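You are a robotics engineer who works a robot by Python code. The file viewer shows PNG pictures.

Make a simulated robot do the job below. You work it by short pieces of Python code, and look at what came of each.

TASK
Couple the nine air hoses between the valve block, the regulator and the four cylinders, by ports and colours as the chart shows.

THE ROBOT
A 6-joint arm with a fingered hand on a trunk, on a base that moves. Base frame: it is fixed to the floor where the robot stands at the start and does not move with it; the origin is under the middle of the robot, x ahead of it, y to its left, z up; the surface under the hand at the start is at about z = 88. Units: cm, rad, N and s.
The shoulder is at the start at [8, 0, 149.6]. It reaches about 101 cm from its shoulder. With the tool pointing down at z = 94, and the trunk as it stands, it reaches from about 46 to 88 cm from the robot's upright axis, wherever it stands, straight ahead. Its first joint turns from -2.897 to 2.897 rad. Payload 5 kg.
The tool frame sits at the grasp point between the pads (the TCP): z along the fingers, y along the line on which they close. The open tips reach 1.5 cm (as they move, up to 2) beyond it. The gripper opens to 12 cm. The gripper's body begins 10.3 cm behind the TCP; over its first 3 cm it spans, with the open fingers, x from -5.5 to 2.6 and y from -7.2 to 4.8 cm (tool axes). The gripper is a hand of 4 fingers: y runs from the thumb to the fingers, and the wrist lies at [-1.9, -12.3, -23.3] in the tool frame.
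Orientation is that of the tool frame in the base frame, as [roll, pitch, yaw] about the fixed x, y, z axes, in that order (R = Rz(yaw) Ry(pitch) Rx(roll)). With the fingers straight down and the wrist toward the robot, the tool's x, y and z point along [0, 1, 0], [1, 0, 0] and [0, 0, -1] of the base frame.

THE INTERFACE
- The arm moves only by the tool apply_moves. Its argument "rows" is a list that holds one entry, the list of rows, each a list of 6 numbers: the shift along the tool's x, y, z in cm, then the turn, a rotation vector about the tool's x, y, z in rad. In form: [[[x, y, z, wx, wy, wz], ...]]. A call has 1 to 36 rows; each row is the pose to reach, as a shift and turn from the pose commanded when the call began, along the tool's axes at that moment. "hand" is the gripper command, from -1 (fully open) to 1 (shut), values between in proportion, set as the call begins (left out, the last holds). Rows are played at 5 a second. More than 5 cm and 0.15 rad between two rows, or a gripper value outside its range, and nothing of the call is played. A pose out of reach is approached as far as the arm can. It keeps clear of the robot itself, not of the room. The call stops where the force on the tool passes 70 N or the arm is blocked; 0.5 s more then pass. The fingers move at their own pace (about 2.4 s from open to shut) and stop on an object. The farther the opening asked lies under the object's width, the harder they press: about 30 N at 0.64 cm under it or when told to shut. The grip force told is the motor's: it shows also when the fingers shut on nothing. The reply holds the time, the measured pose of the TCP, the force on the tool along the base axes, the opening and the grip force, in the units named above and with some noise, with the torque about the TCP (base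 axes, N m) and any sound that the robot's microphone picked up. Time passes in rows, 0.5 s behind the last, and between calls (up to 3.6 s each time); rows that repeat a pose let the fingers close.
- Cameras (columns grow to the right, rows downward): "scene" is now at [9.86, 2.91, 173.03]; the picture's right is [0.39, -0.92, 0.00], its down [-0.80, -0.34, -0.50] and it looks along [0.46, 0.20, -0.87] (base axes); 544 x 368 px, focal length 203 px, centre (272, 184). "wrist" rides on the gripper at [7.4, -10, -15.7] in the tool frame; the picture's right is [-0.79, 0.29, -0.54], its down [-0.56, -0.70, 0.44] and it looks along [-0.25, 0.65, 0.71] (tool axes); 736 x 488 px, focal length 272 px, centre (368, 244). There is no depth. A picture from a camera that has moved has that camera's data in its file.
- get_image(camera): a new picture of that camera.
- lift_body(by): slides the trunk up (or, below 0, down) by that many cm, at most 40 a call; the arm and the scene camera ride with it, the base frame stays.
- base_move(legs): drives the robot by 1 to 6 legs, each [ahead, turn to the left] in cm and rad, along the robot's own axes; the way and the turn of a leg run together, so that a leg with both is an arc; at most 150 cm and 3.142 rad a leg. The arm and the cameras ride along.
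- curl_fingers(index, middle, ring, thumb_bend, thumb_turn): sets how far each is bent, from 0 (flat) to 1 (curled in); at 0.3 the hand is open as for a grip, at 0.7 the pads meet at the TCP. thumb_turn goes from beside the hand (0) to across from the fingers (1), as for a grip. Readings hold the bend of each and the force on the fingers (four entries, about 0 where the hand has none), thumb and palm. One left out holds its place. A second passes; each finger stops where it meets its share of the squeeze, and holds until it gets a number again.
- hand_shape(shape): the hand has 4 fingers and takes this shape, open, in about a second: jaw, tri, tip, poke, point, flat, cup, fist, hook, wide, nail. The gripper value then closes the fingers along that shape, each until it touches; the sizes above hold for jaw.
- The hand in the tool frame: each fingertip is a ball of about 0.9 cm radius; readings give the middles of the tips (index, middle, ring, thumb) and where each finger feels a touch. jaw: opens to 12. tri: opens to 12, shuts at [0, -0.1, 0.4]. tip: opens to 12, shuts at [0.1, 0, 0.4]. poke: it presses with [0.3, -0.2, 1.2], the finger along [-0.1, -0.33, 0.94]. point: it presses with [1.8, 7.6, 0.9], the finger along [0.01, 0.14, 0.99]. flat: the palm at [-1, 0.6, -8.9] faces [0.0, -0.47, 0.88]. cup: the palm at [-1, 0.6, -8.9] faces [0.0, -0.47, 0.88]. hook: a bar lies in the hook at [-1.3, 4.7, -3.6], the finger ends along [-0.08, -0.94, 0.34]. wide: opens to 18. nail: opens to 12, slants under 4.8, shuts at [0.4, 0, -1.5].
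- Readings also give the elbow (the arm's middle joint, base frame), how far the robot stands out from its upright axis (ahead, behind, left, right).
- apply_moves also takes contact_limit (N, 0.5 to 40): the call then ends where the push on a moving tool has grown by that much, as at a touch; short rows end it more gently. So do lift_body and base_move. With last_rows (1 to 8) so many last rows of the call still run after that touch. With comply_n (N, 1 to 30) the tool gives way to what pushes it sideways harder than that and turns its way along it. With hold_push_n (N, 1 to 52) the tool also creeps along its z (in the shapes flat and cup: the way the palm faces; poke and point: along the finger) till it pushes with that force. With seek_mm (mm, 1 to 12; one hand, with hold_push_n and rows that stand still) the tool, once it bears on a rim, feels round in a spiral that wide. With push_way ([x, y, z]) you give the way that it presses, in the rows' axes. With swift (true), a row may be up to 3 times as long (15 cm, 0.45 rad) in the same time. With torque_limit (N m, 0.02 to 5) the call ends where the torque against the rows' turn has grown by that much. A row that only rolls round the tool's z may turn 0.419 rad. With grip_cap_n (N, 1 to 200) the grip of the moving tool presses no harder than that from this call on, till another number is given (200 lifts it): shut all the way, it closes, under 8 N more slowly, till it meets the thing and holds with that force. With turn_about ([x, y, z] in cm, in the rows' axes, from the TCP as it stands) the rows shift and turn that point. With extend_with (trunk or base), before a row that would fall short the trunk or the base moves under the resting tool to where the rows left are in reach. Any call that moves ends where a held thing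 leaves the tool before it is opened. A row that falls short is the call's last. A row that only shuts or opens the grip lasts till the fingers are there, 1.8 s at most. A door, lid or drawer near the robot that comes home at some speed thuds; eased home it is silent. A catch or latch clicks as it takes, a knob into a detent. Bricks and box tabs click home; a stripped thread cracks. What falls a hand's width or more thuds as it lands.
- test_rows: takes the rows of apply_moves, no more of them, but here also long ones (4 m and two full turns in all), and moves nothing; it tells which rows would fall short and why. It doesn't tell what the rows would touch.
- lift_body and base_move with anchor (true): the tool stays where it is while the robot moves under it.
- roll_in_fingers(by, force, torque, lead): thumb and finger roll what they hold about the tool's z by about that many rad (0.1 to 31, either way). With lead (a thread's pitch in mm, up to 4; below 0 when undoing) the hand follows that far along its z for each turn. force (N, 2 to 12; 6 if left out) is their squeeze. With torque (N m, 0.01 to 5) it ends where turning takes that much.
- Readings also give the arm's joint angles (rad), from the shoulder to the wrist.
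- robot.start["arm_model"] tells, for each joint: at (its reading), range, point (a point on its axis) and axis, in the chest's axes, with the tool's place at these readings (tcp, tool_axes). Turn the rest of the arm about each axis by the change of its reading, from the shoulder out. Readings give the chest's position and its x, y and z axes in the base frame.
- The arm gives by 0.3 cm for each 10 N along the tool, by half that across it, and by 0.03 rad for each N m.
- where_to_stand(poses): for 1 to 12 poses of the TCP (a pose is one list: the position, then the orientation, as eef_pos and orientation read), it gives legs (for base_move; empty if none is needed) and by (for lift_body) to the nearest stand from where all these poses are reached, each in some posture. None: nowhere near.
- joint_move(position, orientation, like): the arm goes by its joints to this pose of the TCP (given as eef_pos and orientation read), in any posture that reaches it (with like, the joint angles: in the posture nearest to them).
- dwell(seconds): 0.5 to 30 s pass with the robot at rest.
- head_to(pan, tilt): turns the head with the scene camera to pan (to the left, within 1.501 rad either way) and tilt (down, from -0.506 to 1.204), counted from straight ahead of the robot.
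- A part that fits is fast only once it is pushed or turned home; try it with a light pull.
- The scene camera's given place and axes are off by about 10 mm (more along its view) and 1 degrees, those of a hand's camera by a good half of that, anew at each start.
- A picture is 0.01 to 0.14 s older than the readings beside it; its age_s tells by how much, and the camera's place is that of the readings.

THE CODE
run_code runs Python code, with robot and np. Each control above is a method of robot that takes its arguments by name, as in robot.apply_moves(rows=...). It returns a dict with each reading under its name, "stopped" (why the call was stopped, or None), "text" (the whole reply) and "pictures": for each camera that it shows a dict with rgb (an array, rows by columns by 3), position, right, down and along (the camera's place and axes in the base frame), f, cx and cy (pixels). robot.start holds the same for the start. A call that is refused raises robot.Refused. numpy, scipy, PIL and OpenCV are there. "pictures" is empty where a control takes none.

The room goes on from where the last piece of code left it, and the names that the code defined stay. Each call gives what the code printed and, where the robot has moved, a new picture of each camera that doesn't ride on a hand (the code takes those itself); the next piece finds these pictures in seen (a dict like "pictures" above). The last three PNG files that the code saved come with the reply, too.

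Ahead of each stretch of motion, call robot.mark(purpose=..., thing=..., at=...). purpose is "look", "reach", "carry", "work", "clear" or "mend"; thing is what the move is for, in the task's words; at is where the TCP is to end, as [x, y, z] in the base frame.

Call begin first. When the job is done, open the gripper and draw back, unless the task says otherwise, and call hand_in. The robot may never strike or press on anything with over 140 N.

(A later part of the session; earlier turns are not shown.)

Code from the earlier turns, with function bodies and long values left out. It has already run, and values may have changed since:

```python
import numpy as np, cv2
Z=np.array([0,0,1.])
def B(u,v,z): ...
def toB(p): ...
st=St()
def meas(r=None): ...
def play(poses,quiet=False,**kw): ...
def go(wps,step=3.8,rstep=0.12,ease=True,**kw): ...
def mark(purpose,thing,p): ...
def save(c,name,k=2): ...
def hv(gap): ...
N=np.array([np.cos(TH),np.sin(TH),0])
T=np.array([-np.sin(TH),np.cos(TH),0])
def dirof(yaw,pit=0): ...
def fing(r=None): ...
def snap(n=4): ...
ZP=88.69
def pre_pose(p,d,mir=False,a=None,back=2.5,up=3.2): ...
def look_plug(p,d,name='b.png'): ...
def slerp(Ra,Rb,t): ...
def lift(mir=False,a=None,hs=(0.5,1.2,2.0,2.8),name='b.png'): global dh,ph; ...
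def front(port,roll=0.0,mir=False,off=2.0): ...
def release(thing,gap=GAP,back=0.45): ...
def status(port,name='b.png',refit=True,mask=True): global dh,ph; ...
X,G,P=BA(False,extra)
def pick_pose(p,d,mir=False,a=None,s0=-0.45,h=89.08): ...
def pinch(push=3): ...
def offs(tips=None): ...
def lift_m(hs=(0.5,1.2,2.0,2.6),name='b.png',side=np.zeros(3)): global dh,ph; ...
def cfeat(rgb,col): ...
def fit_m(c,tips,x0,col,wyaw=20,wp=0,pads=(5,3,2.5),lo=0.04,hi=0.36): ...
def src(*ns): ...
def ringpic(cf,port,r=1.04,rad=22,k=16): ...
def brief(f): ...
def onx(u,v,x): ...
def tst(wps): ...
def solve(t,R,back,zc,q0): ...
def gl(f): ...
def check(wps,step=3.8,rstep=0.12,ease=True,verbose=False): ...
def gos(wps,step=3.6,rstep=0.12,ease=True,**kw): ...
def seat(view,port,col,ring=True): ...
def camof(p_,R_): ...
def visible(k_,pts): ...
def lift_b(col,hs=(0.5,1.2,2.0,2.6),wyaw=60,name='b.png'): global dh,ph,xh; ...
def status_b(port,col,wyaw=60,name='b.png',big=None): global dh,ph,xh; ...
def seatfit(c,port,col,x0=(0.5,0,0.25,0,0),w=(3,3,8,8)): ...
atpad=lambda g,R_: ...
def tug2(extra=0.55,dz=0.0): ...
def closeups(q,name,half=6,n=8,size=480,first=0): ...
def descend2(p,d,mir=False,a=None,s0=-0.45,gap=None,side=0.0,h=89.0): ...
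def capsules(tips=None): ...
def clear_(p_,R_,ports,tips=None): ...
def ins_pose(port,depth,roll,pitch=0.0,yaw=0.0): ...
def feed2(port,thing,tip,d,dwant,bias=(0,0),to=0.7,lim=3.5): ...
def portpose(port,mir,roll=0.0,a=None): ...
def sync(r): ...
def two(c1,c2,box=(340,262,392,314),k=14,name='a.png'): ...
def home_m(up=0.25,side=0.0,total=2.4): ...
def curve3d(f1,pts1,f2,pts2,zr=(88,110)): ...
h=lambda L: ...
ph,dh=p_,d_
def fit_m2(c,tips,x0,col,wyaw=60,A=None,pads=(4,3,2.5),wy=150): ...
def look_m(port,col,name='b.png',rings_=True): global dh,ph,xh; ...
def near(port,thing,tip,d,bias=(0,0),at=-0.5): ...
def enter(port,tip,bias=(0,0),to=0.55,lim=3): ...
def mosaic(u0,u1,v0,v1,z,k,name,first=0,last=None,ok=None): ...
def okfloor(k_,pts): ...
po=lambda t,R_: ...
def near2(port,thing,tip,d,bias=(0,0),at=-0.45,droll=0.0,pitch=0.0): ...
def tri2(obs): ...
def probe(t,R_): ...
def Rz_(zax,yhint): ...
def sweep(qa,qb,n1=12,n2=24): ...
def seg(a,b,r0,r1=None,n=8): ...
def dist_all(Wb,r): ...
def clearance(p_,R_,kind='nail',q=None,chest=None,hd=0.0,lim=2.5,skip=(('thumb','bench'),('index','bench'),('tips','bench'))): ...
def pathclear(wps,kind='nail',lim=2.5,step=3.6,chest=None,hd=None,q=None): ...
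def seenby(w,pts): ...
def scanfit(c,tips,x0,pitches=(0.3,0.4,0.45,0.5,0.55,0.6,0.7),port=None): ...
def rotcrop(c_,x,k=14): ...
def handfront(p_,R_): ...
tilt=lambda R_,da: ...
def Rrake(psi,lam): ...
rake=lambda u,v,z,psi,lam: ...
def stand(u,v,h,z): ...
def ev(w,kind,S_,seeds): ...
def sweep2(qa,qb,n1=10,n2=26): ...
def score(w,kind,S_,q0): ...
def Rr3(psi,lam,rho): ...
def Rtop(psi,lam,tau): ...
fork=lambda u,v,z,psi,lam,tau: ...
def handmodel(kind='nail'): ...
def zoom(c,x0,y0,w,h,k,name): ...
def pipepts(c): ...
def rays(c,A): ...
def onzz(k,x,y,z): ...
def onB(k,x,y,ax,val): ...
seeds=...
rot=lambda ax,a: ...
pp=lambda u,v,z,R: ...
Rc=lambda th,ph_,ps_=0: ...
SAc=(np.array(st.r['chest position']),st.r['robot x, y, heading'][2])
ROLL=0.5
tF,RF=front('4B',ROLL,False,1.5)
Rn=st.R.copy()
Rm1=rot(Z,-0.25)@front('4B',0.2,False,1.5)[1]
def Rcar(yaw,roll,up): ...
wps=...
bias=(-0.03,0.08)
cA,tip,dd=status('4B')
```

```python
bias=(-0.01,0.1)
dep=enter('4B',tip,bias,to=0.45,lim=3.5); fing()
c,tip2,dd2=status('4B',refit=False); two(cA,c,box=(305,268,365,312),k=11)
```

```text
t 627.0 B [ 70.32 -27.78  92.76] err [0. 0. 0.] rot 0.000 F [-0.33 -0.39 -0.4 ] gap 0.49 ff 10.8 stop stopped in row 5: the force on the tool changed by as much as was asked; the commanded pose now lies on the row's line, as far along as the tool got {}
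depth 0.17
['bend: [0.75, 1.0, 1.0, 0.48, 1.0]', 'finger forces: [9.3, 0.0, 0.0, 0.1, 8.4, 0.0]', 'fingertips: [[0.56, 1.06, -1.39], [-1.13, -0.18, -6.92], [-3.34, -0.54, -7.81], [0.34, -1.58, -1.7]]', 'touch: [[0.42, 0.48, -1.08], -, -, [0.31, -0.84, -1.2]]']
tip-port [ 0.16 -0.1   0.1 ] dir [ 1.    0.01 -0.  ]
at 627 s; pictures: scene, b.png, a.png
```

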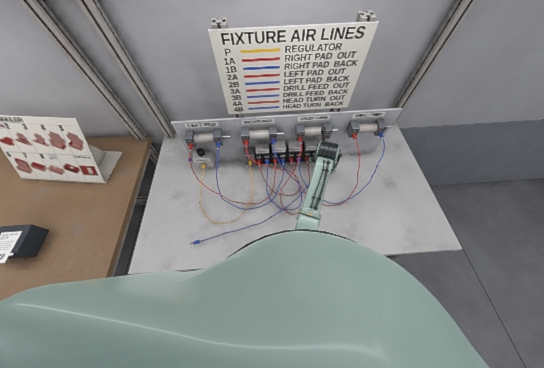

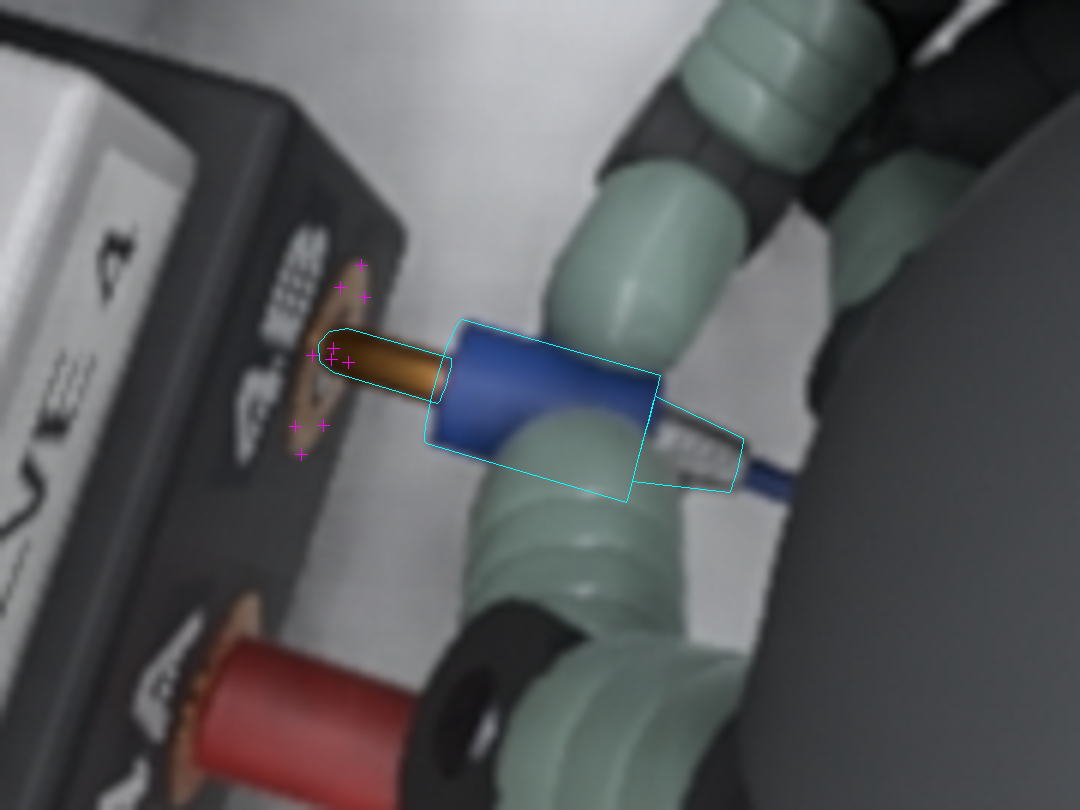

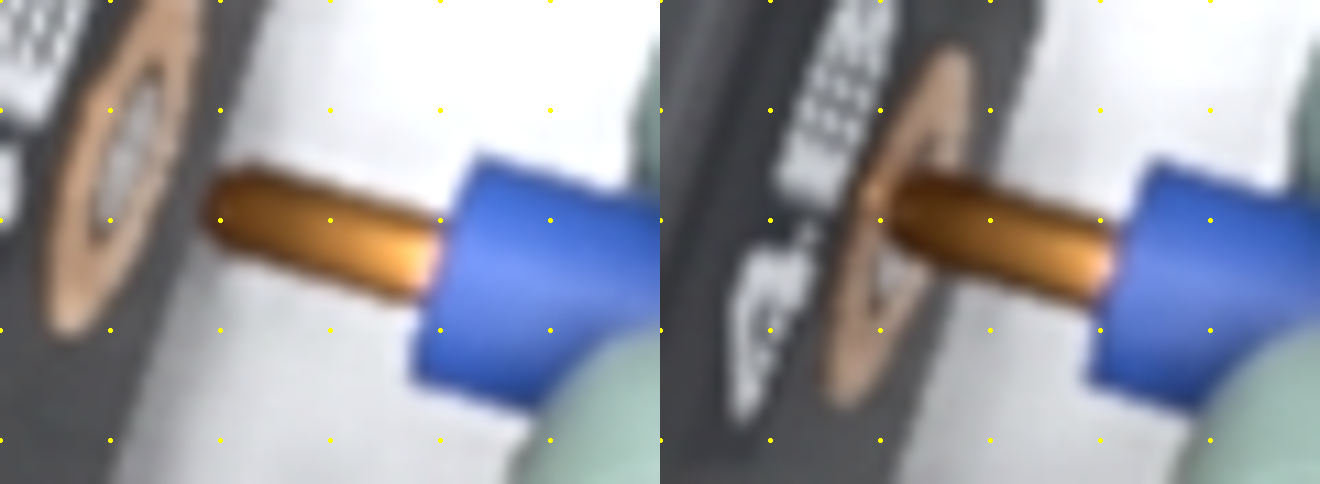

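```python
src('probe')
r0=robot.dwell(seconds=1.0); f0=toB(r0['wrist_force']); print('base',f0,toB(r0['moment']))
p_,R_=st.p,st.R
r=play([(p_+0.08*N,R_)]+[(p_+0.16*N,R_)]*6); fing(); print('dF',toB(r['wrist_force'])-f0,'depth %.2f'%((meas()[0]-st.base)@N),toB(meas()[0]-st.base))
c2=snap(6); two(c,c2,box=(305,268,365,312),k=11)
```

```text
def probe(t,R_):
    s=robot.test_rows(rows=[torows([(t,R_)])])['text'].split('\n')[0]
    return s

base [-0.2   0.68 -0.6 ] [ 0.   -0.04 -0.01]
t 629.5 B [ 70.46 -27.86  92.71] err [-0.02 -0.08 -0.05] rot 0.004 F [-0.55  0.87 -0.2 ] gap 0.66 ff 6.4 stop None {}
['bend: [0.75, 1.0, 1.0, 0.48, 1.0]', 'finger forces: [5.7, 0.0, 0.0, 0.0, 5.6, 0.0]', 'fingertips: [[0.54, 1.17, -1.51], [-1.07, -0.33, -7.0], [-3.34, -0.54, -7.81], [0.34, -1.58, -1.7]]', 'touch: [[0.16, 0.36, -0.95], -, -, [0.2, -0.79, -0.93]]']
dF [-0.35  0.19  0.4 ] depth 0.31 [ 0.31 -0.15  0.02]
at 630 s; pictures: scene, a.png
```

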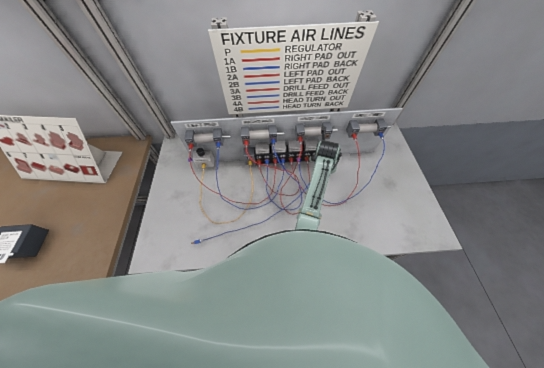

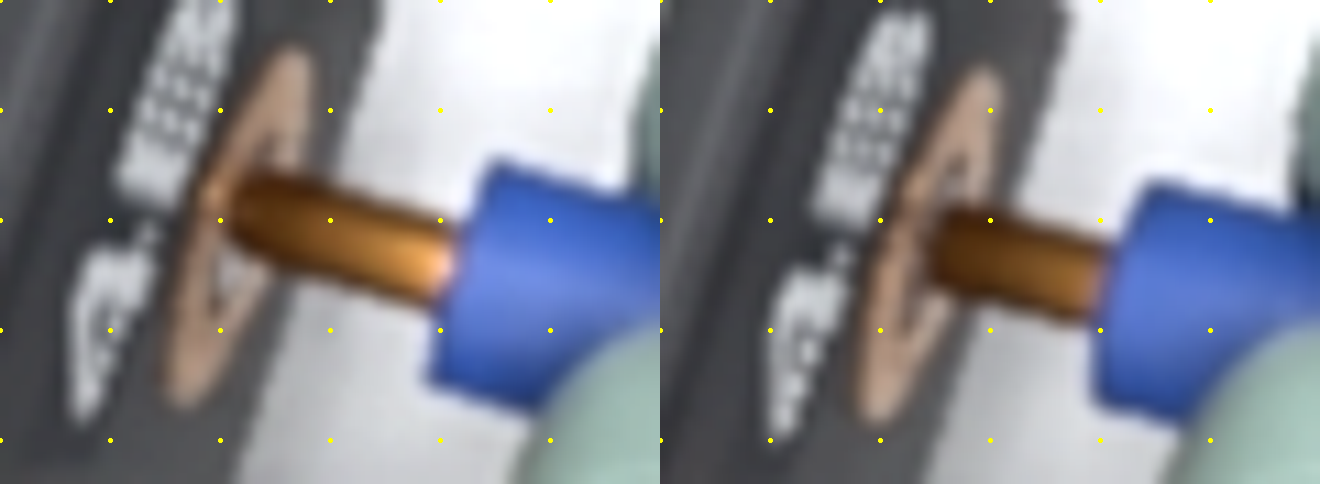

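```python
c2=snap(8)
ps_,ds_,im=seatfit(c2,'4B','b',x0=(0.35,0.1,0,0,0),w=(1,1,8,8)); im.save('b.png')
c3,tip3,dd3=status('4B',name='c.png'); print(ph,dh)
pm,Rm=meas(); print('plug centre in tool',Rm.T@(ps_-pm),'dir',Rm.T@ds_)
```

```text
seat [ 0.2   0.04 -0.07 -0.   -0.01] 6.7
hand [ 0.51 -0.15 -0.61  0.58 -0.04] 10.9
ring [0.04 0.18 0.09 1.13] rms 0.34 px [-0.66  0.35]
tip-port [ 0.21  0.01 -0.23] dir [ 1.    0.04 -0.07]
[ 0.51 -0.15 -0.61] [ 0.84 -0.04  0.55]
plug centre in tool [ 0.5  -0.33 -0.78] dir [ 0.84 -0.03  0.54]
at 630 s; pictures: b.png, c.png
```

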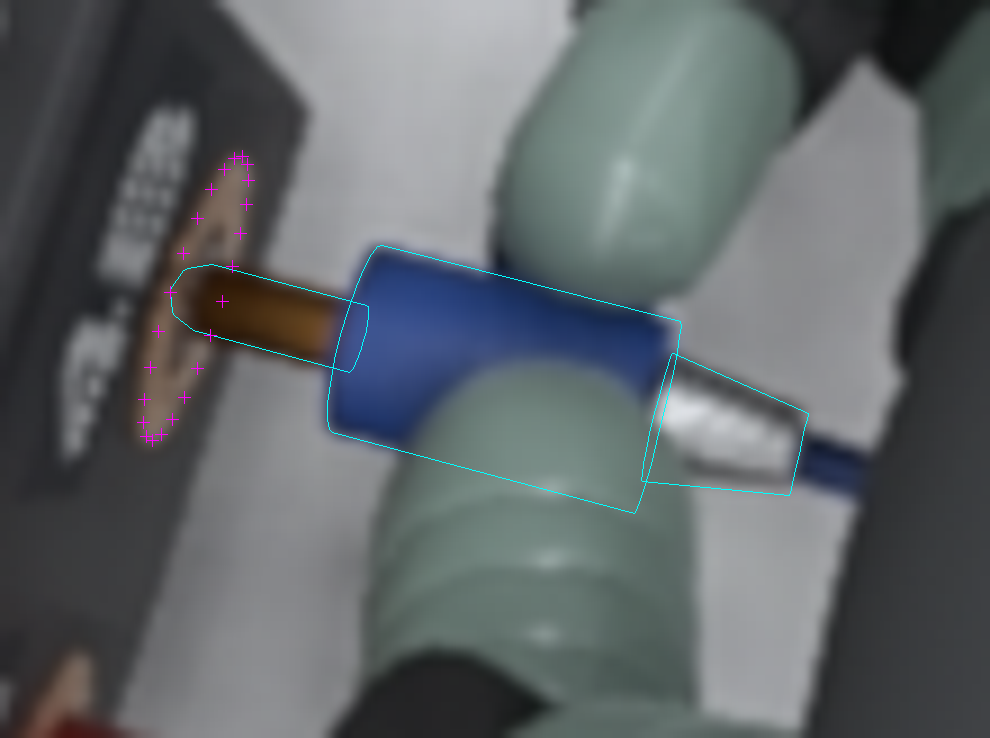

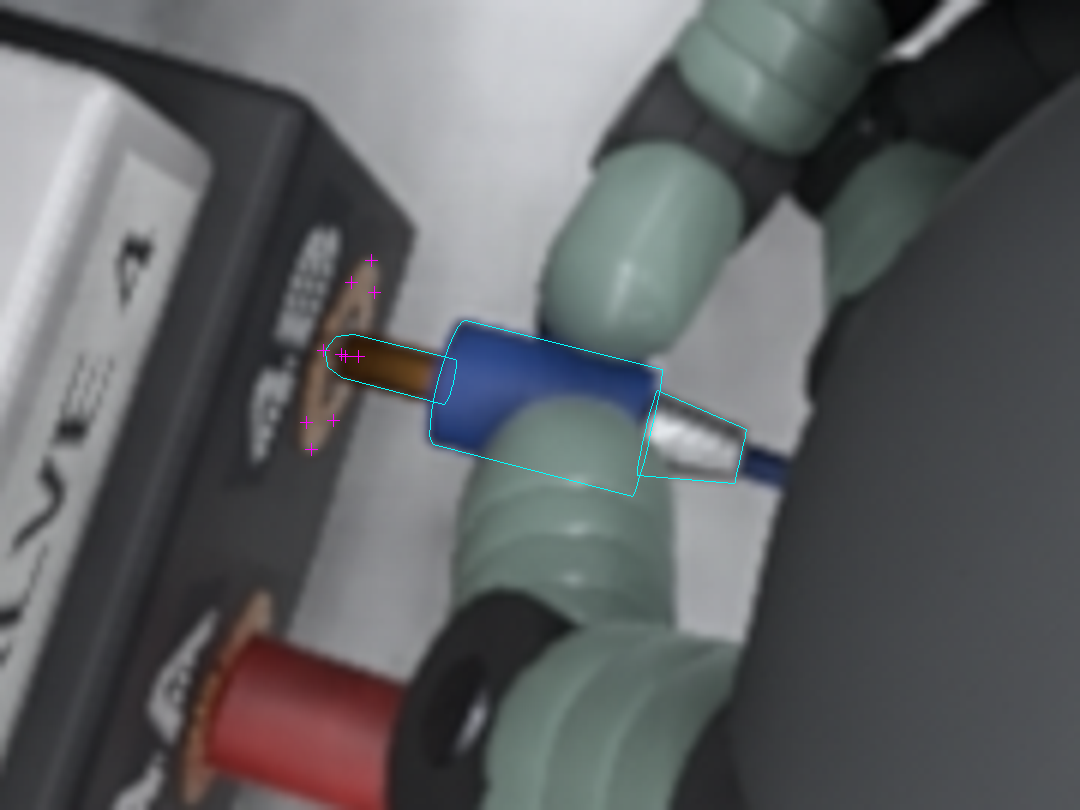

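```python
r=home_m(-0.06,0.08,total=2.45); print([s_ for s_ in r['text'].split('\n') if 'sound' in s_ or 'heard' in s_ or 'snap' in s_])
c=snap(6); zoom(c,300,230,140,120,7,'a.png')
```

```text
t 631.4 B [ 71.86 -27.91  92.68] err [-0.74 -0.13  0.03] rot 0.007 F [-15.07   1.4   -0.2 ] gap 0.35 ff 30.2 stop None {'heard': 'snap'}
['bend: [0.74, 1.0, 1.0, 0.48, 1.0]', 'finger forces: [28.1, 0.0, 0.1, 0.0, 28.1, 0.0]', 'fingertips: [[0.52, 1.16, -1.28], [-1.15, -0.32, -6.89], [-3.34, -0.54, -7.81], [0.02, -1.55, -1.69]]', 'touch: [[0.22, 0.49, -0.72], -, -, [0.08, -0.79, -0.8]]', 'heard: snap']
depth 1.71
['heard: snap']
at 631 s; pictures: scene, a.png
```

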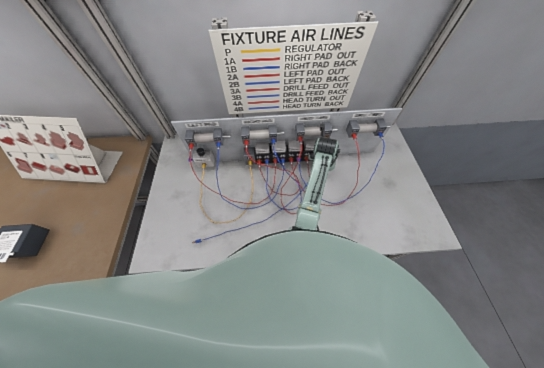

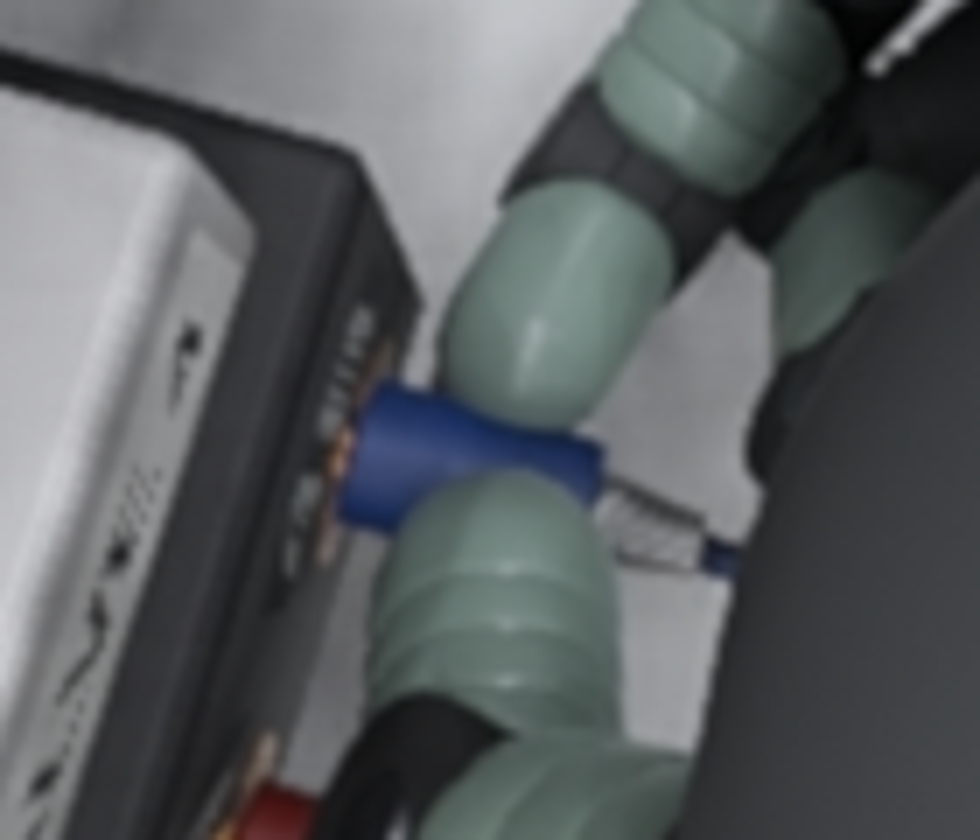

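```python
r=tug2(extra=0.38); fing(); print('depth %.2f'%((meas()[0]-st.base)@N))
c=snap(4); zoom(c,300,230,140,120,7,'a.png')
r=release('blue hose plug in 4B',gap=1.9,back=0.45)
c=snap(4); zoom(c,300,230,140,120,7,'b.png')
S=[robot.get_image(camera='scene')['pictures']['scene'] for _ in range(8)]; s=dict(S[-1]); s['rgb']=np.mean([x['rgb'] for x in S],0); zoom(s,170,110,220,160,6,'s.png')
```

```text
t 632.5 B [ 71.52 -27.77  92.58] err [ 0.2   0.01 -0.07] rot 0.000 F [ 6.99  0.28 -2.3 ] gap 0.27 ff 30.2 stop None {}
['bend: [0.74, 1.0, 1.0, 0.48, 1.0]', 'finger forces: [29.0, 0.0, 0.0, 0.0, 24.7, 0.0]', 'fingertips: [[0.52, 1.16, -1.28], [-1.15, -0.32, -6.89], [-3.34, -0.54, -7.81], [0.26, -1.49, -1.67]]', 'touch: [[0.46, 0.49, -0.73], -, -, [0.25, -0.77, -0.87]]']
depth 1.38
gap 2.03
at 634 s; pictures: scene, a.png, b.png, s.png
```

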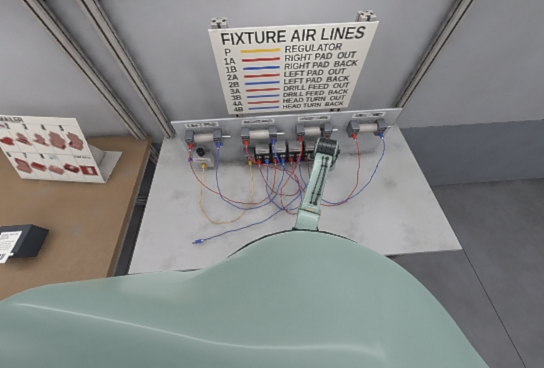

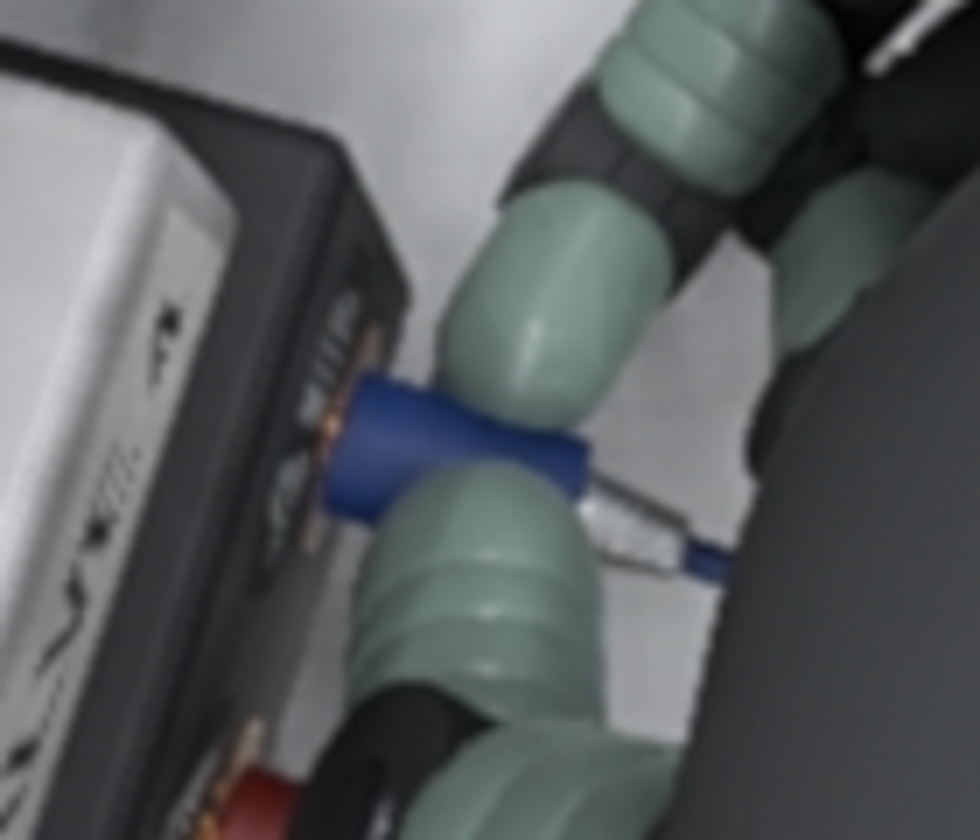

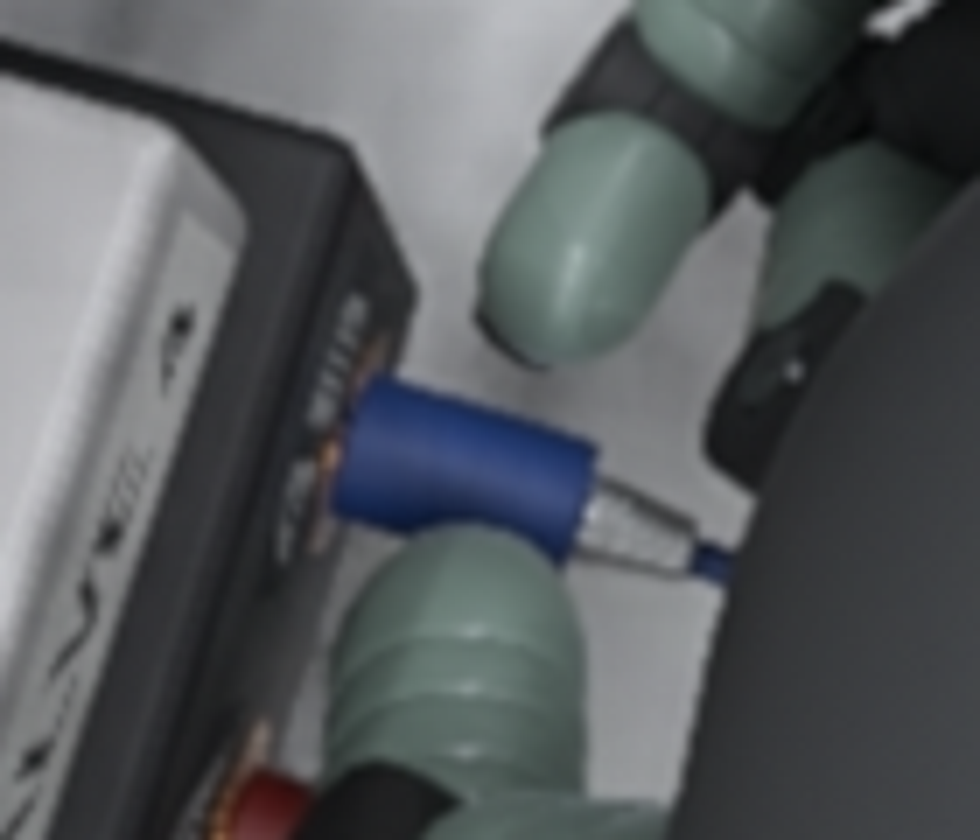

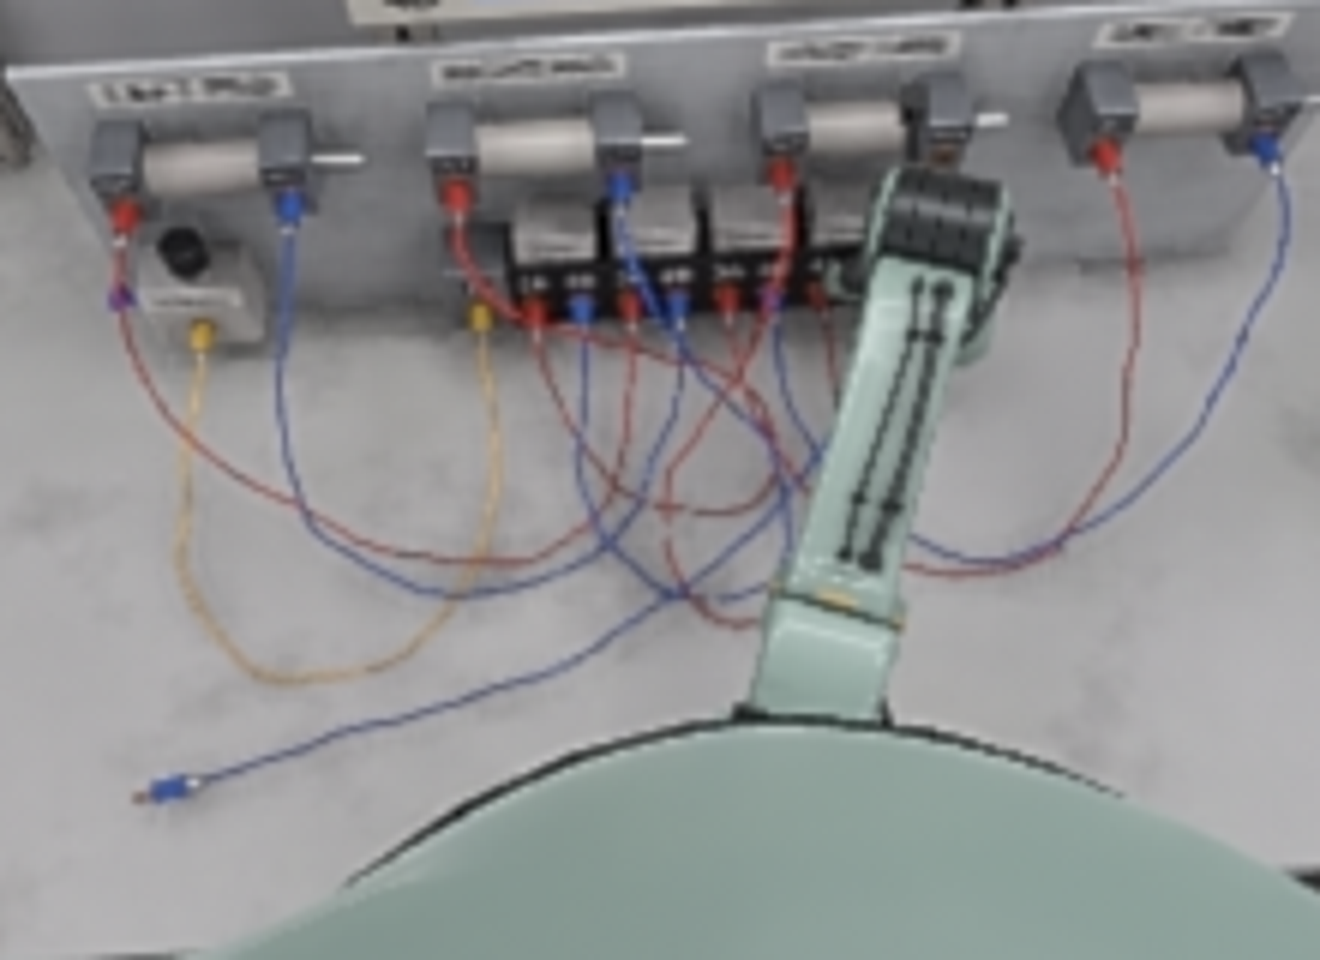

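```python
a=onB(s,170+170/6-0.42,110+789/6-0.42,2,ZP); b=onB(s,170+270/6-0.42,110+760/6-0.42,2,ZP); yaw=np.arctan2(*(a-b)[1::-1]); print(a,yaw)
p=B(a[0]+0.4,a[1]+0.5,ZP); d=dirof(yaw); pre=pre_pose(p,d)
p_,R_=st.p,st.R; up_=R_@np.array([0.5,0,-0.86])
wps=[(p_-1.2*N+1.2*up_,R_),(p_-5*N+3.6*Z-1.2*T,R_),pp(58,-27,102,Rcar(0.0,0.42,0.08)),pp(54,-15,106,Rcar(0.3,0.25,0.15)),pp(53.5,1,106.5,Rcar(0.85,0.1,0.1)),pp(46,16,100,slerp(Rcar(1.2,0,0),pre[1],0.6)),pre]
pathclear(wps,'nail',lim=3); print(ev(pick_pose(p,d),'nail',SAc,seeds)[1:])
ok=check(wps)
if ok:
    mark('reach','blue hose plug for HEAD TURN BACK',pick_pose(p,d)[0])
    r=go(wps[:2],step=1.8,ease=False,quiet=True) if False else None
print(ok)
```

```text
[37.6 23.7 88.7] 1.8121518173703006
[(1.5, ('thumb', 'valves'), 0), (1.7, ('index', 'valves'), 0), (1.8, ('thumb', '4Aplug'), 0), (2.3, ('thumb', '4Ahose'), 0)] 25
('q [-1.17 -0.38  2.02  0.13 -0.84  0.59] e 0.00 elbow [  3. -14. 108.] wrist [ 29.4   8.2 106.7]', [(0.3, 'others', 'bench')])
rows 24 qmin [-1.06 -0.4   1.54 -0.11 -1.57  0.48] qmax [ 0.01  0.33  2.44  0.22 -0.94  1.46] err 0.0 elbow zmin 106 umax 27
True
at 634 s; pictures: scene
```

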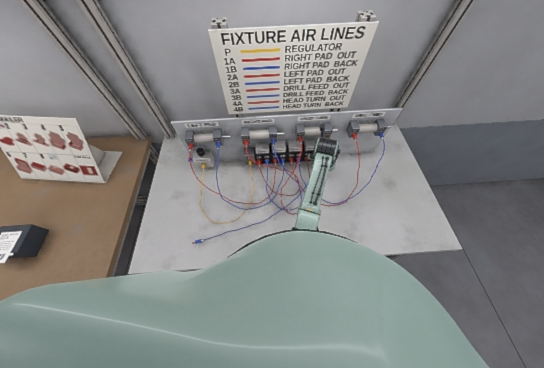

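```python
r=go(wps,step=3.6,hand=hv(2.5))
c,p,d=look_plug(p,d); save(c,'w.png',k=2)
```

```text
t 639.2 B [39.1  21.99 90.91] err [0.35 0.18 0.15] rot 0.009 F [ 0.19  0.35 -0.4 ] gap 2.35 ff 0.1 stop None {}
plug [38.42 24.57  1.76  0.  ] cost 3.9 moved [0.42 0.37 0.  ]
at 639 s; pictures: scene, b.png, w.png
```

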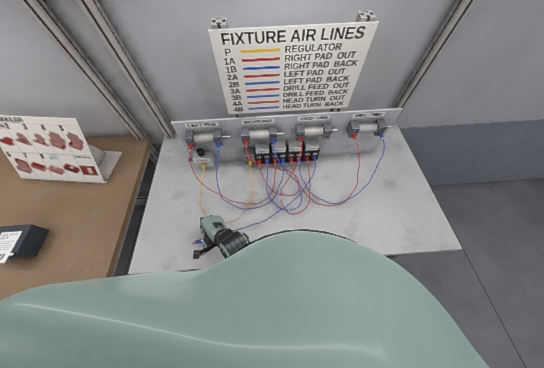

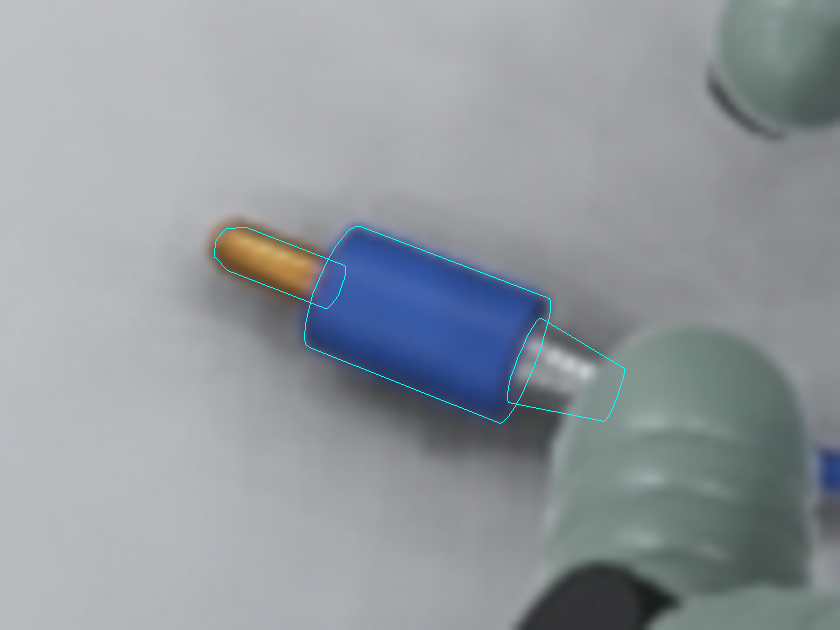

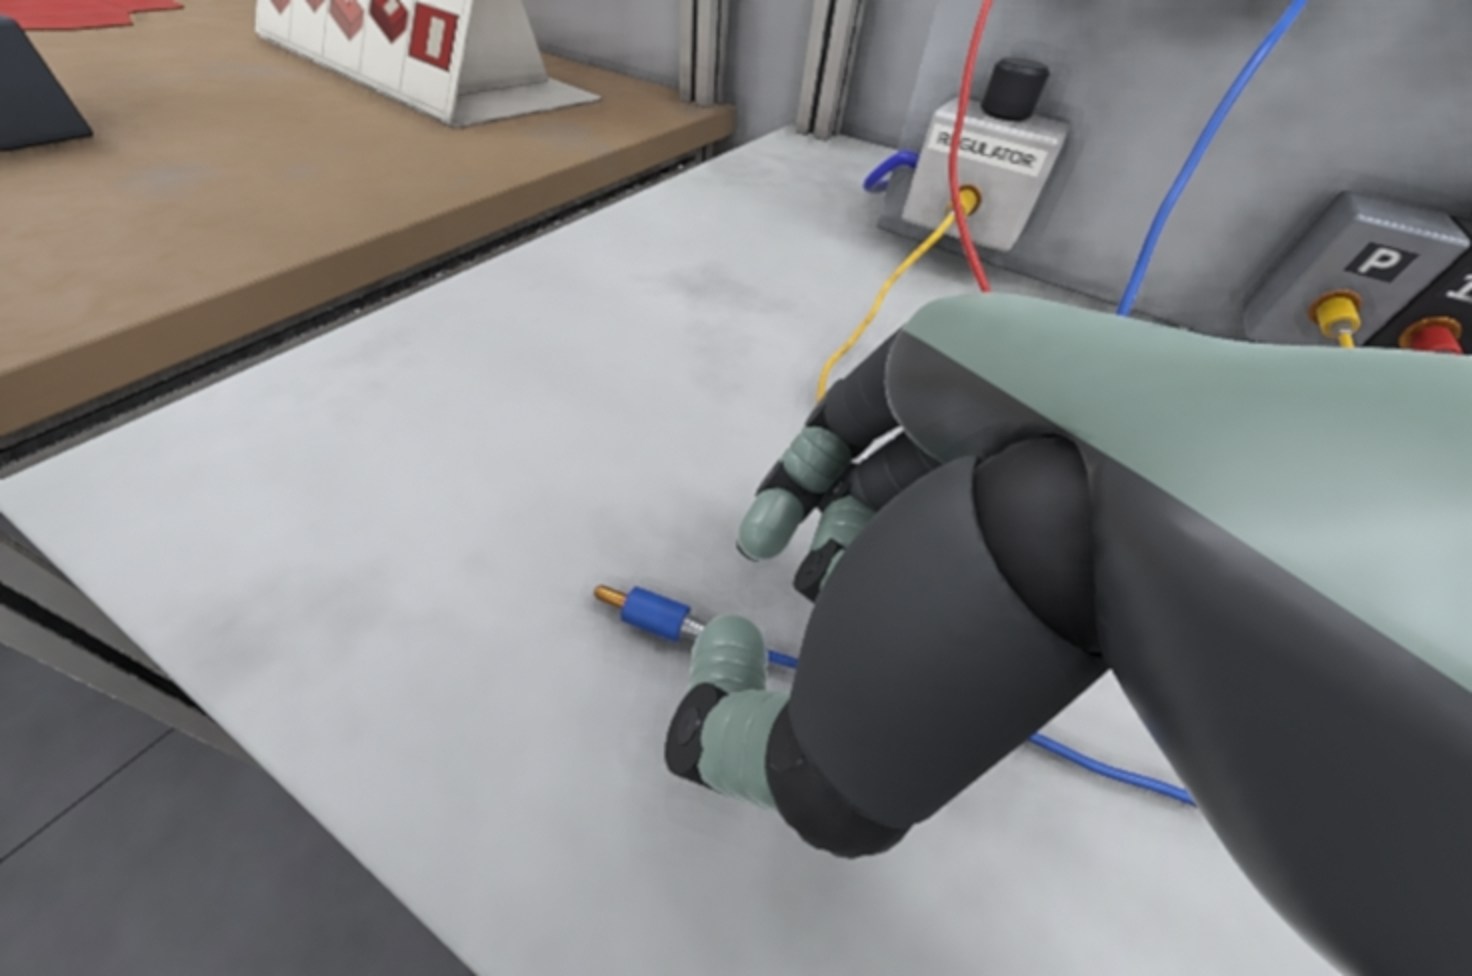

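```python
r=descend2(p,d,False,None,s0=-0.5,h=88.9)
r=pinch(3); print(r['finger_gap'])
c=snap(4); zoom(c,320,230,120,110,7,'a.png')
```

```text
t 640.9 B [38.46 24.45 87.48] err [-0.12 -0.1   0.1 ] rot 0.008 F [-0.64 -1.59  9.1 ] gap 2.46 ff 0.0 stop None {}
['bend: [0.72, 0.93, 0.95, 0.48, 1.0]', 'finger forces: [1.7, 0.0, 0.1, 0.1, 7.3, 0.0]', 'fingertips: [[0.37, 2.18, -1.4], [-1.06, -0.45, -5.55], [-3.36, -0.88, -6.61], [0.32, -2.17, -1.68]]', 'touch: [[-0.31, 2.1, -0.83], -, -, [-0.18, -2.48, -0.74]]']
pinch vs plug: along -0.58 left 0.14 z 89.00
t 642.2 B [38.51 24.45 87.48] err [0. 0. 0.] rot 0.000 F [-0.53  1.32  1.9 ] gap 0.86 ff 5.3 stop None {}
['bend: [0.74, 0.95, 0.97, 0.48, 1.0]', 'finger forces: [2.8, 0.0, 0.0, 0.0, 4.9, 0.1]', 'fingertips: [[0.54, 1.06, -1.45], [-1.11, -0.39, -5.91], [-3.3, -0.73, -6.85], [0.28, -1.66, -1.75]]', 'touch: [[0.4, 0.39, -1.3], -, -, [0.01, -1.22, -1.16]]']
tips z [89.0, 89.13]
0.86
at 642 s; pictures: scene, a.png
```

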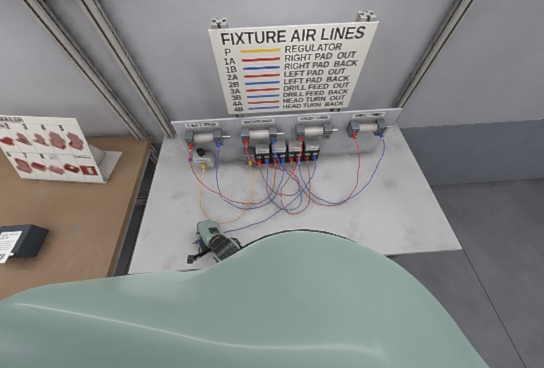

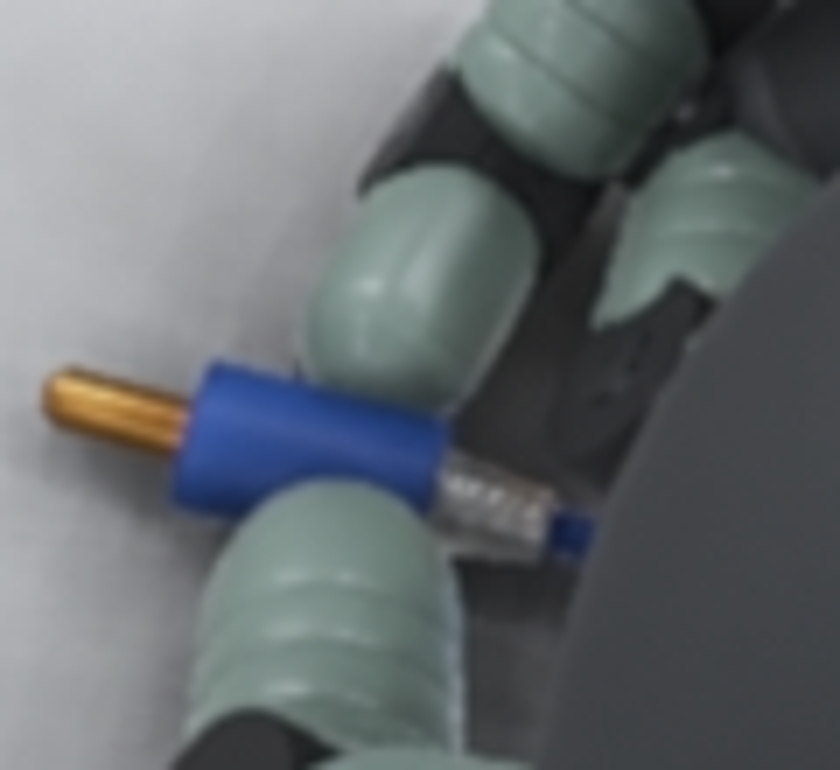

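```python
mark('carry','blue hose plug for HEAD TURN BACK',P['HTb'])
c=lift()
for roll in (0.0,0.1,0.25,0.38):
    w=front('HTb',roll,False,-1.4); print(roll,ev(w,'nail',SAc,seeds)[1],clearance(*w,'nail',lim=3.5))
ROLL=0.1; tF,RF=front('HTb',ROLL,False,1.5); Rn=st.R.copy()
def Rcar(yaw,roll,up): 
    return rot(Z,yaw)@rot(T,-up)@front('HTb',roll,False,1.5)[1]
wps=[pp(40,22.5,96,Rcar(1.6,0.02,0.1)),pp(46,15,103,Rcar(1.2,0.05,0.25)),pp(52.5,1,109.5,Rcar(0.65,0.08,0.35)),pp(54.5,-15,112.5,Rcar(0.2,0.1,0.35)),pp(58.5,-28,111.5,Rcar(0.0,0.1,0.18)),(tF-3.5*N+0.8*Z,RF),(tF,RF)]
pathclear(wps,'nail',lim=4); ok=check(wps)
```

```text
t 643.4 B [38.51 24.45 90.2 ] err [ 0.    0.   -0.08] rot 0.004 F [ 0.45 -1.27 -0.6 ] gap 0.71 ff 6.0 stop None {}
['bend: [0.75, 1.0, 1.0, 0.48, 1.0]', 'finger forces: [5.3, 0.1, 0.0, 0.1, 5.5, 0.0]', 'fingertips: [[0.54, 1.06, -1.45], [-1.11, -0.3, -6.91], [-3.39, -0.49, -7.75], [0.35, -1.61, -1.72]]', 'touch: [[0.42, 0.44, -1.25], -, -, [0.16, -0.92, -1.44]]']
hand [ 0.66 -0.23 -0.98  0.54 -0.08] 10.0 s0 -0.53
0.0 q [-0.24  0.35  1.78 -0.56 -1.51  1.46] e 0.00 elbow [ 29. -11. 110.] wrist [ 59.  -17.8 125.1] [(0.7, 'thumb', 'HT'), (1.0, 'index', 'HT'), (2.9, 'body', 'HT'), (3.2, 'others', 'HT')]
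0.1 q [-0.2   0.37  1.78 -0.46 -1.56  1.45] e 0.00 elbow [ 30. -11. 111.] wrist [ 59.  -19.6 126.3] [(0.7, 'thumb', 'HT'), (1.0, 'index', 'HT'), (3.1, 'body', 'HT'), (3.2, 'others', 'HT')]
0.25 q [-0.14  0.41  1.77 -0.31 -1.64  1.45] e 0.00 elbow [ 31. -13. 112.] wrist [ 59.  -22.6 127.8] [(0.7, 'thumb', 'HT'), (1.0, 'index', 'HT'), (3.2, 'others', 'HT'), (3.5, 'body', 'HT')]
0.38 q [-0.09  0.44  1.75 -0.18 -1.7   1.47] e 0.00 elbow [ 31. -14. 112.] wrist [ 59.  -25.3 128.7] [(0.7, 'thumb', 'HT'), (1.0, 'index', 'HT'), (3.2, 'others', 'HT')]
[(3.6, ('others', 'bench'), 0), (3.6, ('thumb', 'HT'), 24), (3.9, ('index', 'HT'), 24)] 25
rows 24 qmin [-1.23 -0.42  1.88 -0.45 -1.63  0.76] qmax [-0.14  0.32  2.53  0.03 -0.92  1.6 ] err 0.0 elbow zmin 106 umax 28
would fall short: row 8, 9, 10, 11, 12, 13, 14, 15, 16, 17, 18, 19, 20, 21, 22, 23, 24 (row 8: the arm would meet the robot's body; short by 2.3 cm and 0.07 rad; another posture of the arm reaches the last pose; with extend_with the robot looks for a place from which the rows are in reach)
at 643 s; pictures: scene, b.png
```

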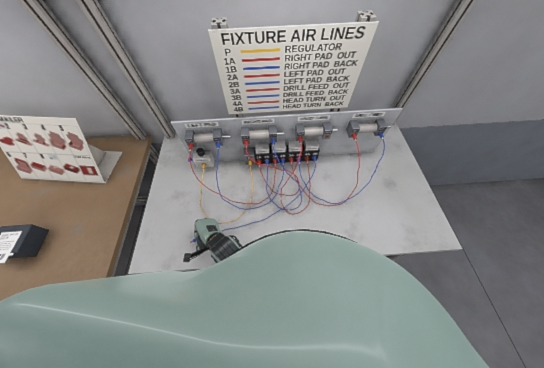

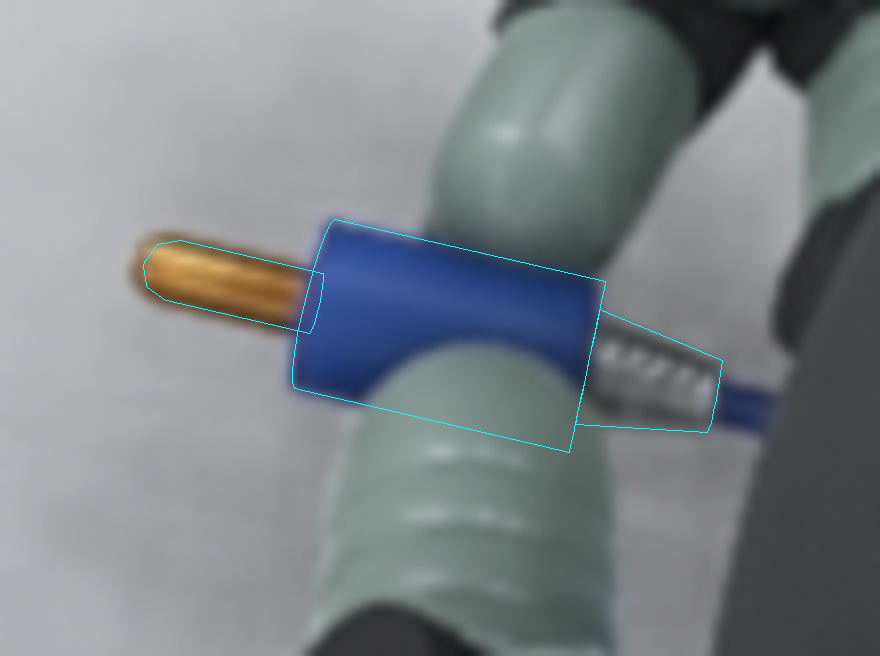

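```python
wps=[pp(40.5,22.5,95,Rcar(1.62,0.02,0.05)),pp(47,16,101,Rcar(1.25,0.05,0.12)),pp(54.5,1,107.5,Rcar(0.72,0.08,0.15)),pp(56,-15,110.5,Rcar(0.25,0.1,0.18)),pp(59.5,-28,110.5,Rcar(0.0,0.1,0.12)),(tF-3.5*N+0.8*Z,RF),(tF,RF)]
pathclear(wps,'nail',lim=4); ok=check(wps)
if ok:
    mark('carry','blue hose plug for HEAD TURN BACK',tF)
    r=go(wps,step=3.3); fing()
    c,tip,dd=status('HTb'); save(c,'w.png',k=2)
```

```text
[(3.5, ('others', 'bench'), 0), (3.6, ('thumb', 'HT'), 23), (3.9, ('index', 'HT'), 23)] 24
rows 23 qmin [-1.22 -0.38  1.88 -0.45 -1.64  0.76] qmax [-0.15  0.32  2.47  0.02 -0.92  1.45] err 0.0 elbow zmin 106 umax 28
t 649.1 B [ 68.7  -31.09 106.19] err [-0.04  0.    0.05] rot 0.002 F [ 0.53 -0.06  0.5 ] gap 0.45 ff 6.0 stop None {}
['bend: [0.74, 1.0, 1.0, 0.48, 1.0]', 'finger forces: [7.1, 0.0, 0.0, 0.0, 7.0, 0.0]', 'fingertips: [[0.54, 1.03, -1.41], [-1.14, -0.3, -7.0], [-3.39, -0.49, -7.75], [0.25, -1.66, -1.54]]', 'touch: [[0.33, 0.43, -1.18], -, -, [0.33, -0.92, -1.3]]']
hand [ 0.71 -0.27 -0.93  0.52 -0.05] 11.2
ring [-0.12 -0.24  0.54  1.08] rms 0.08 px [1.24 0.15]
tip-port [-1.58 -0.11  0.03] dir [ 1.   -0.03  0.02]
at 649 s; pictures: scene, b.png, w.png
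```

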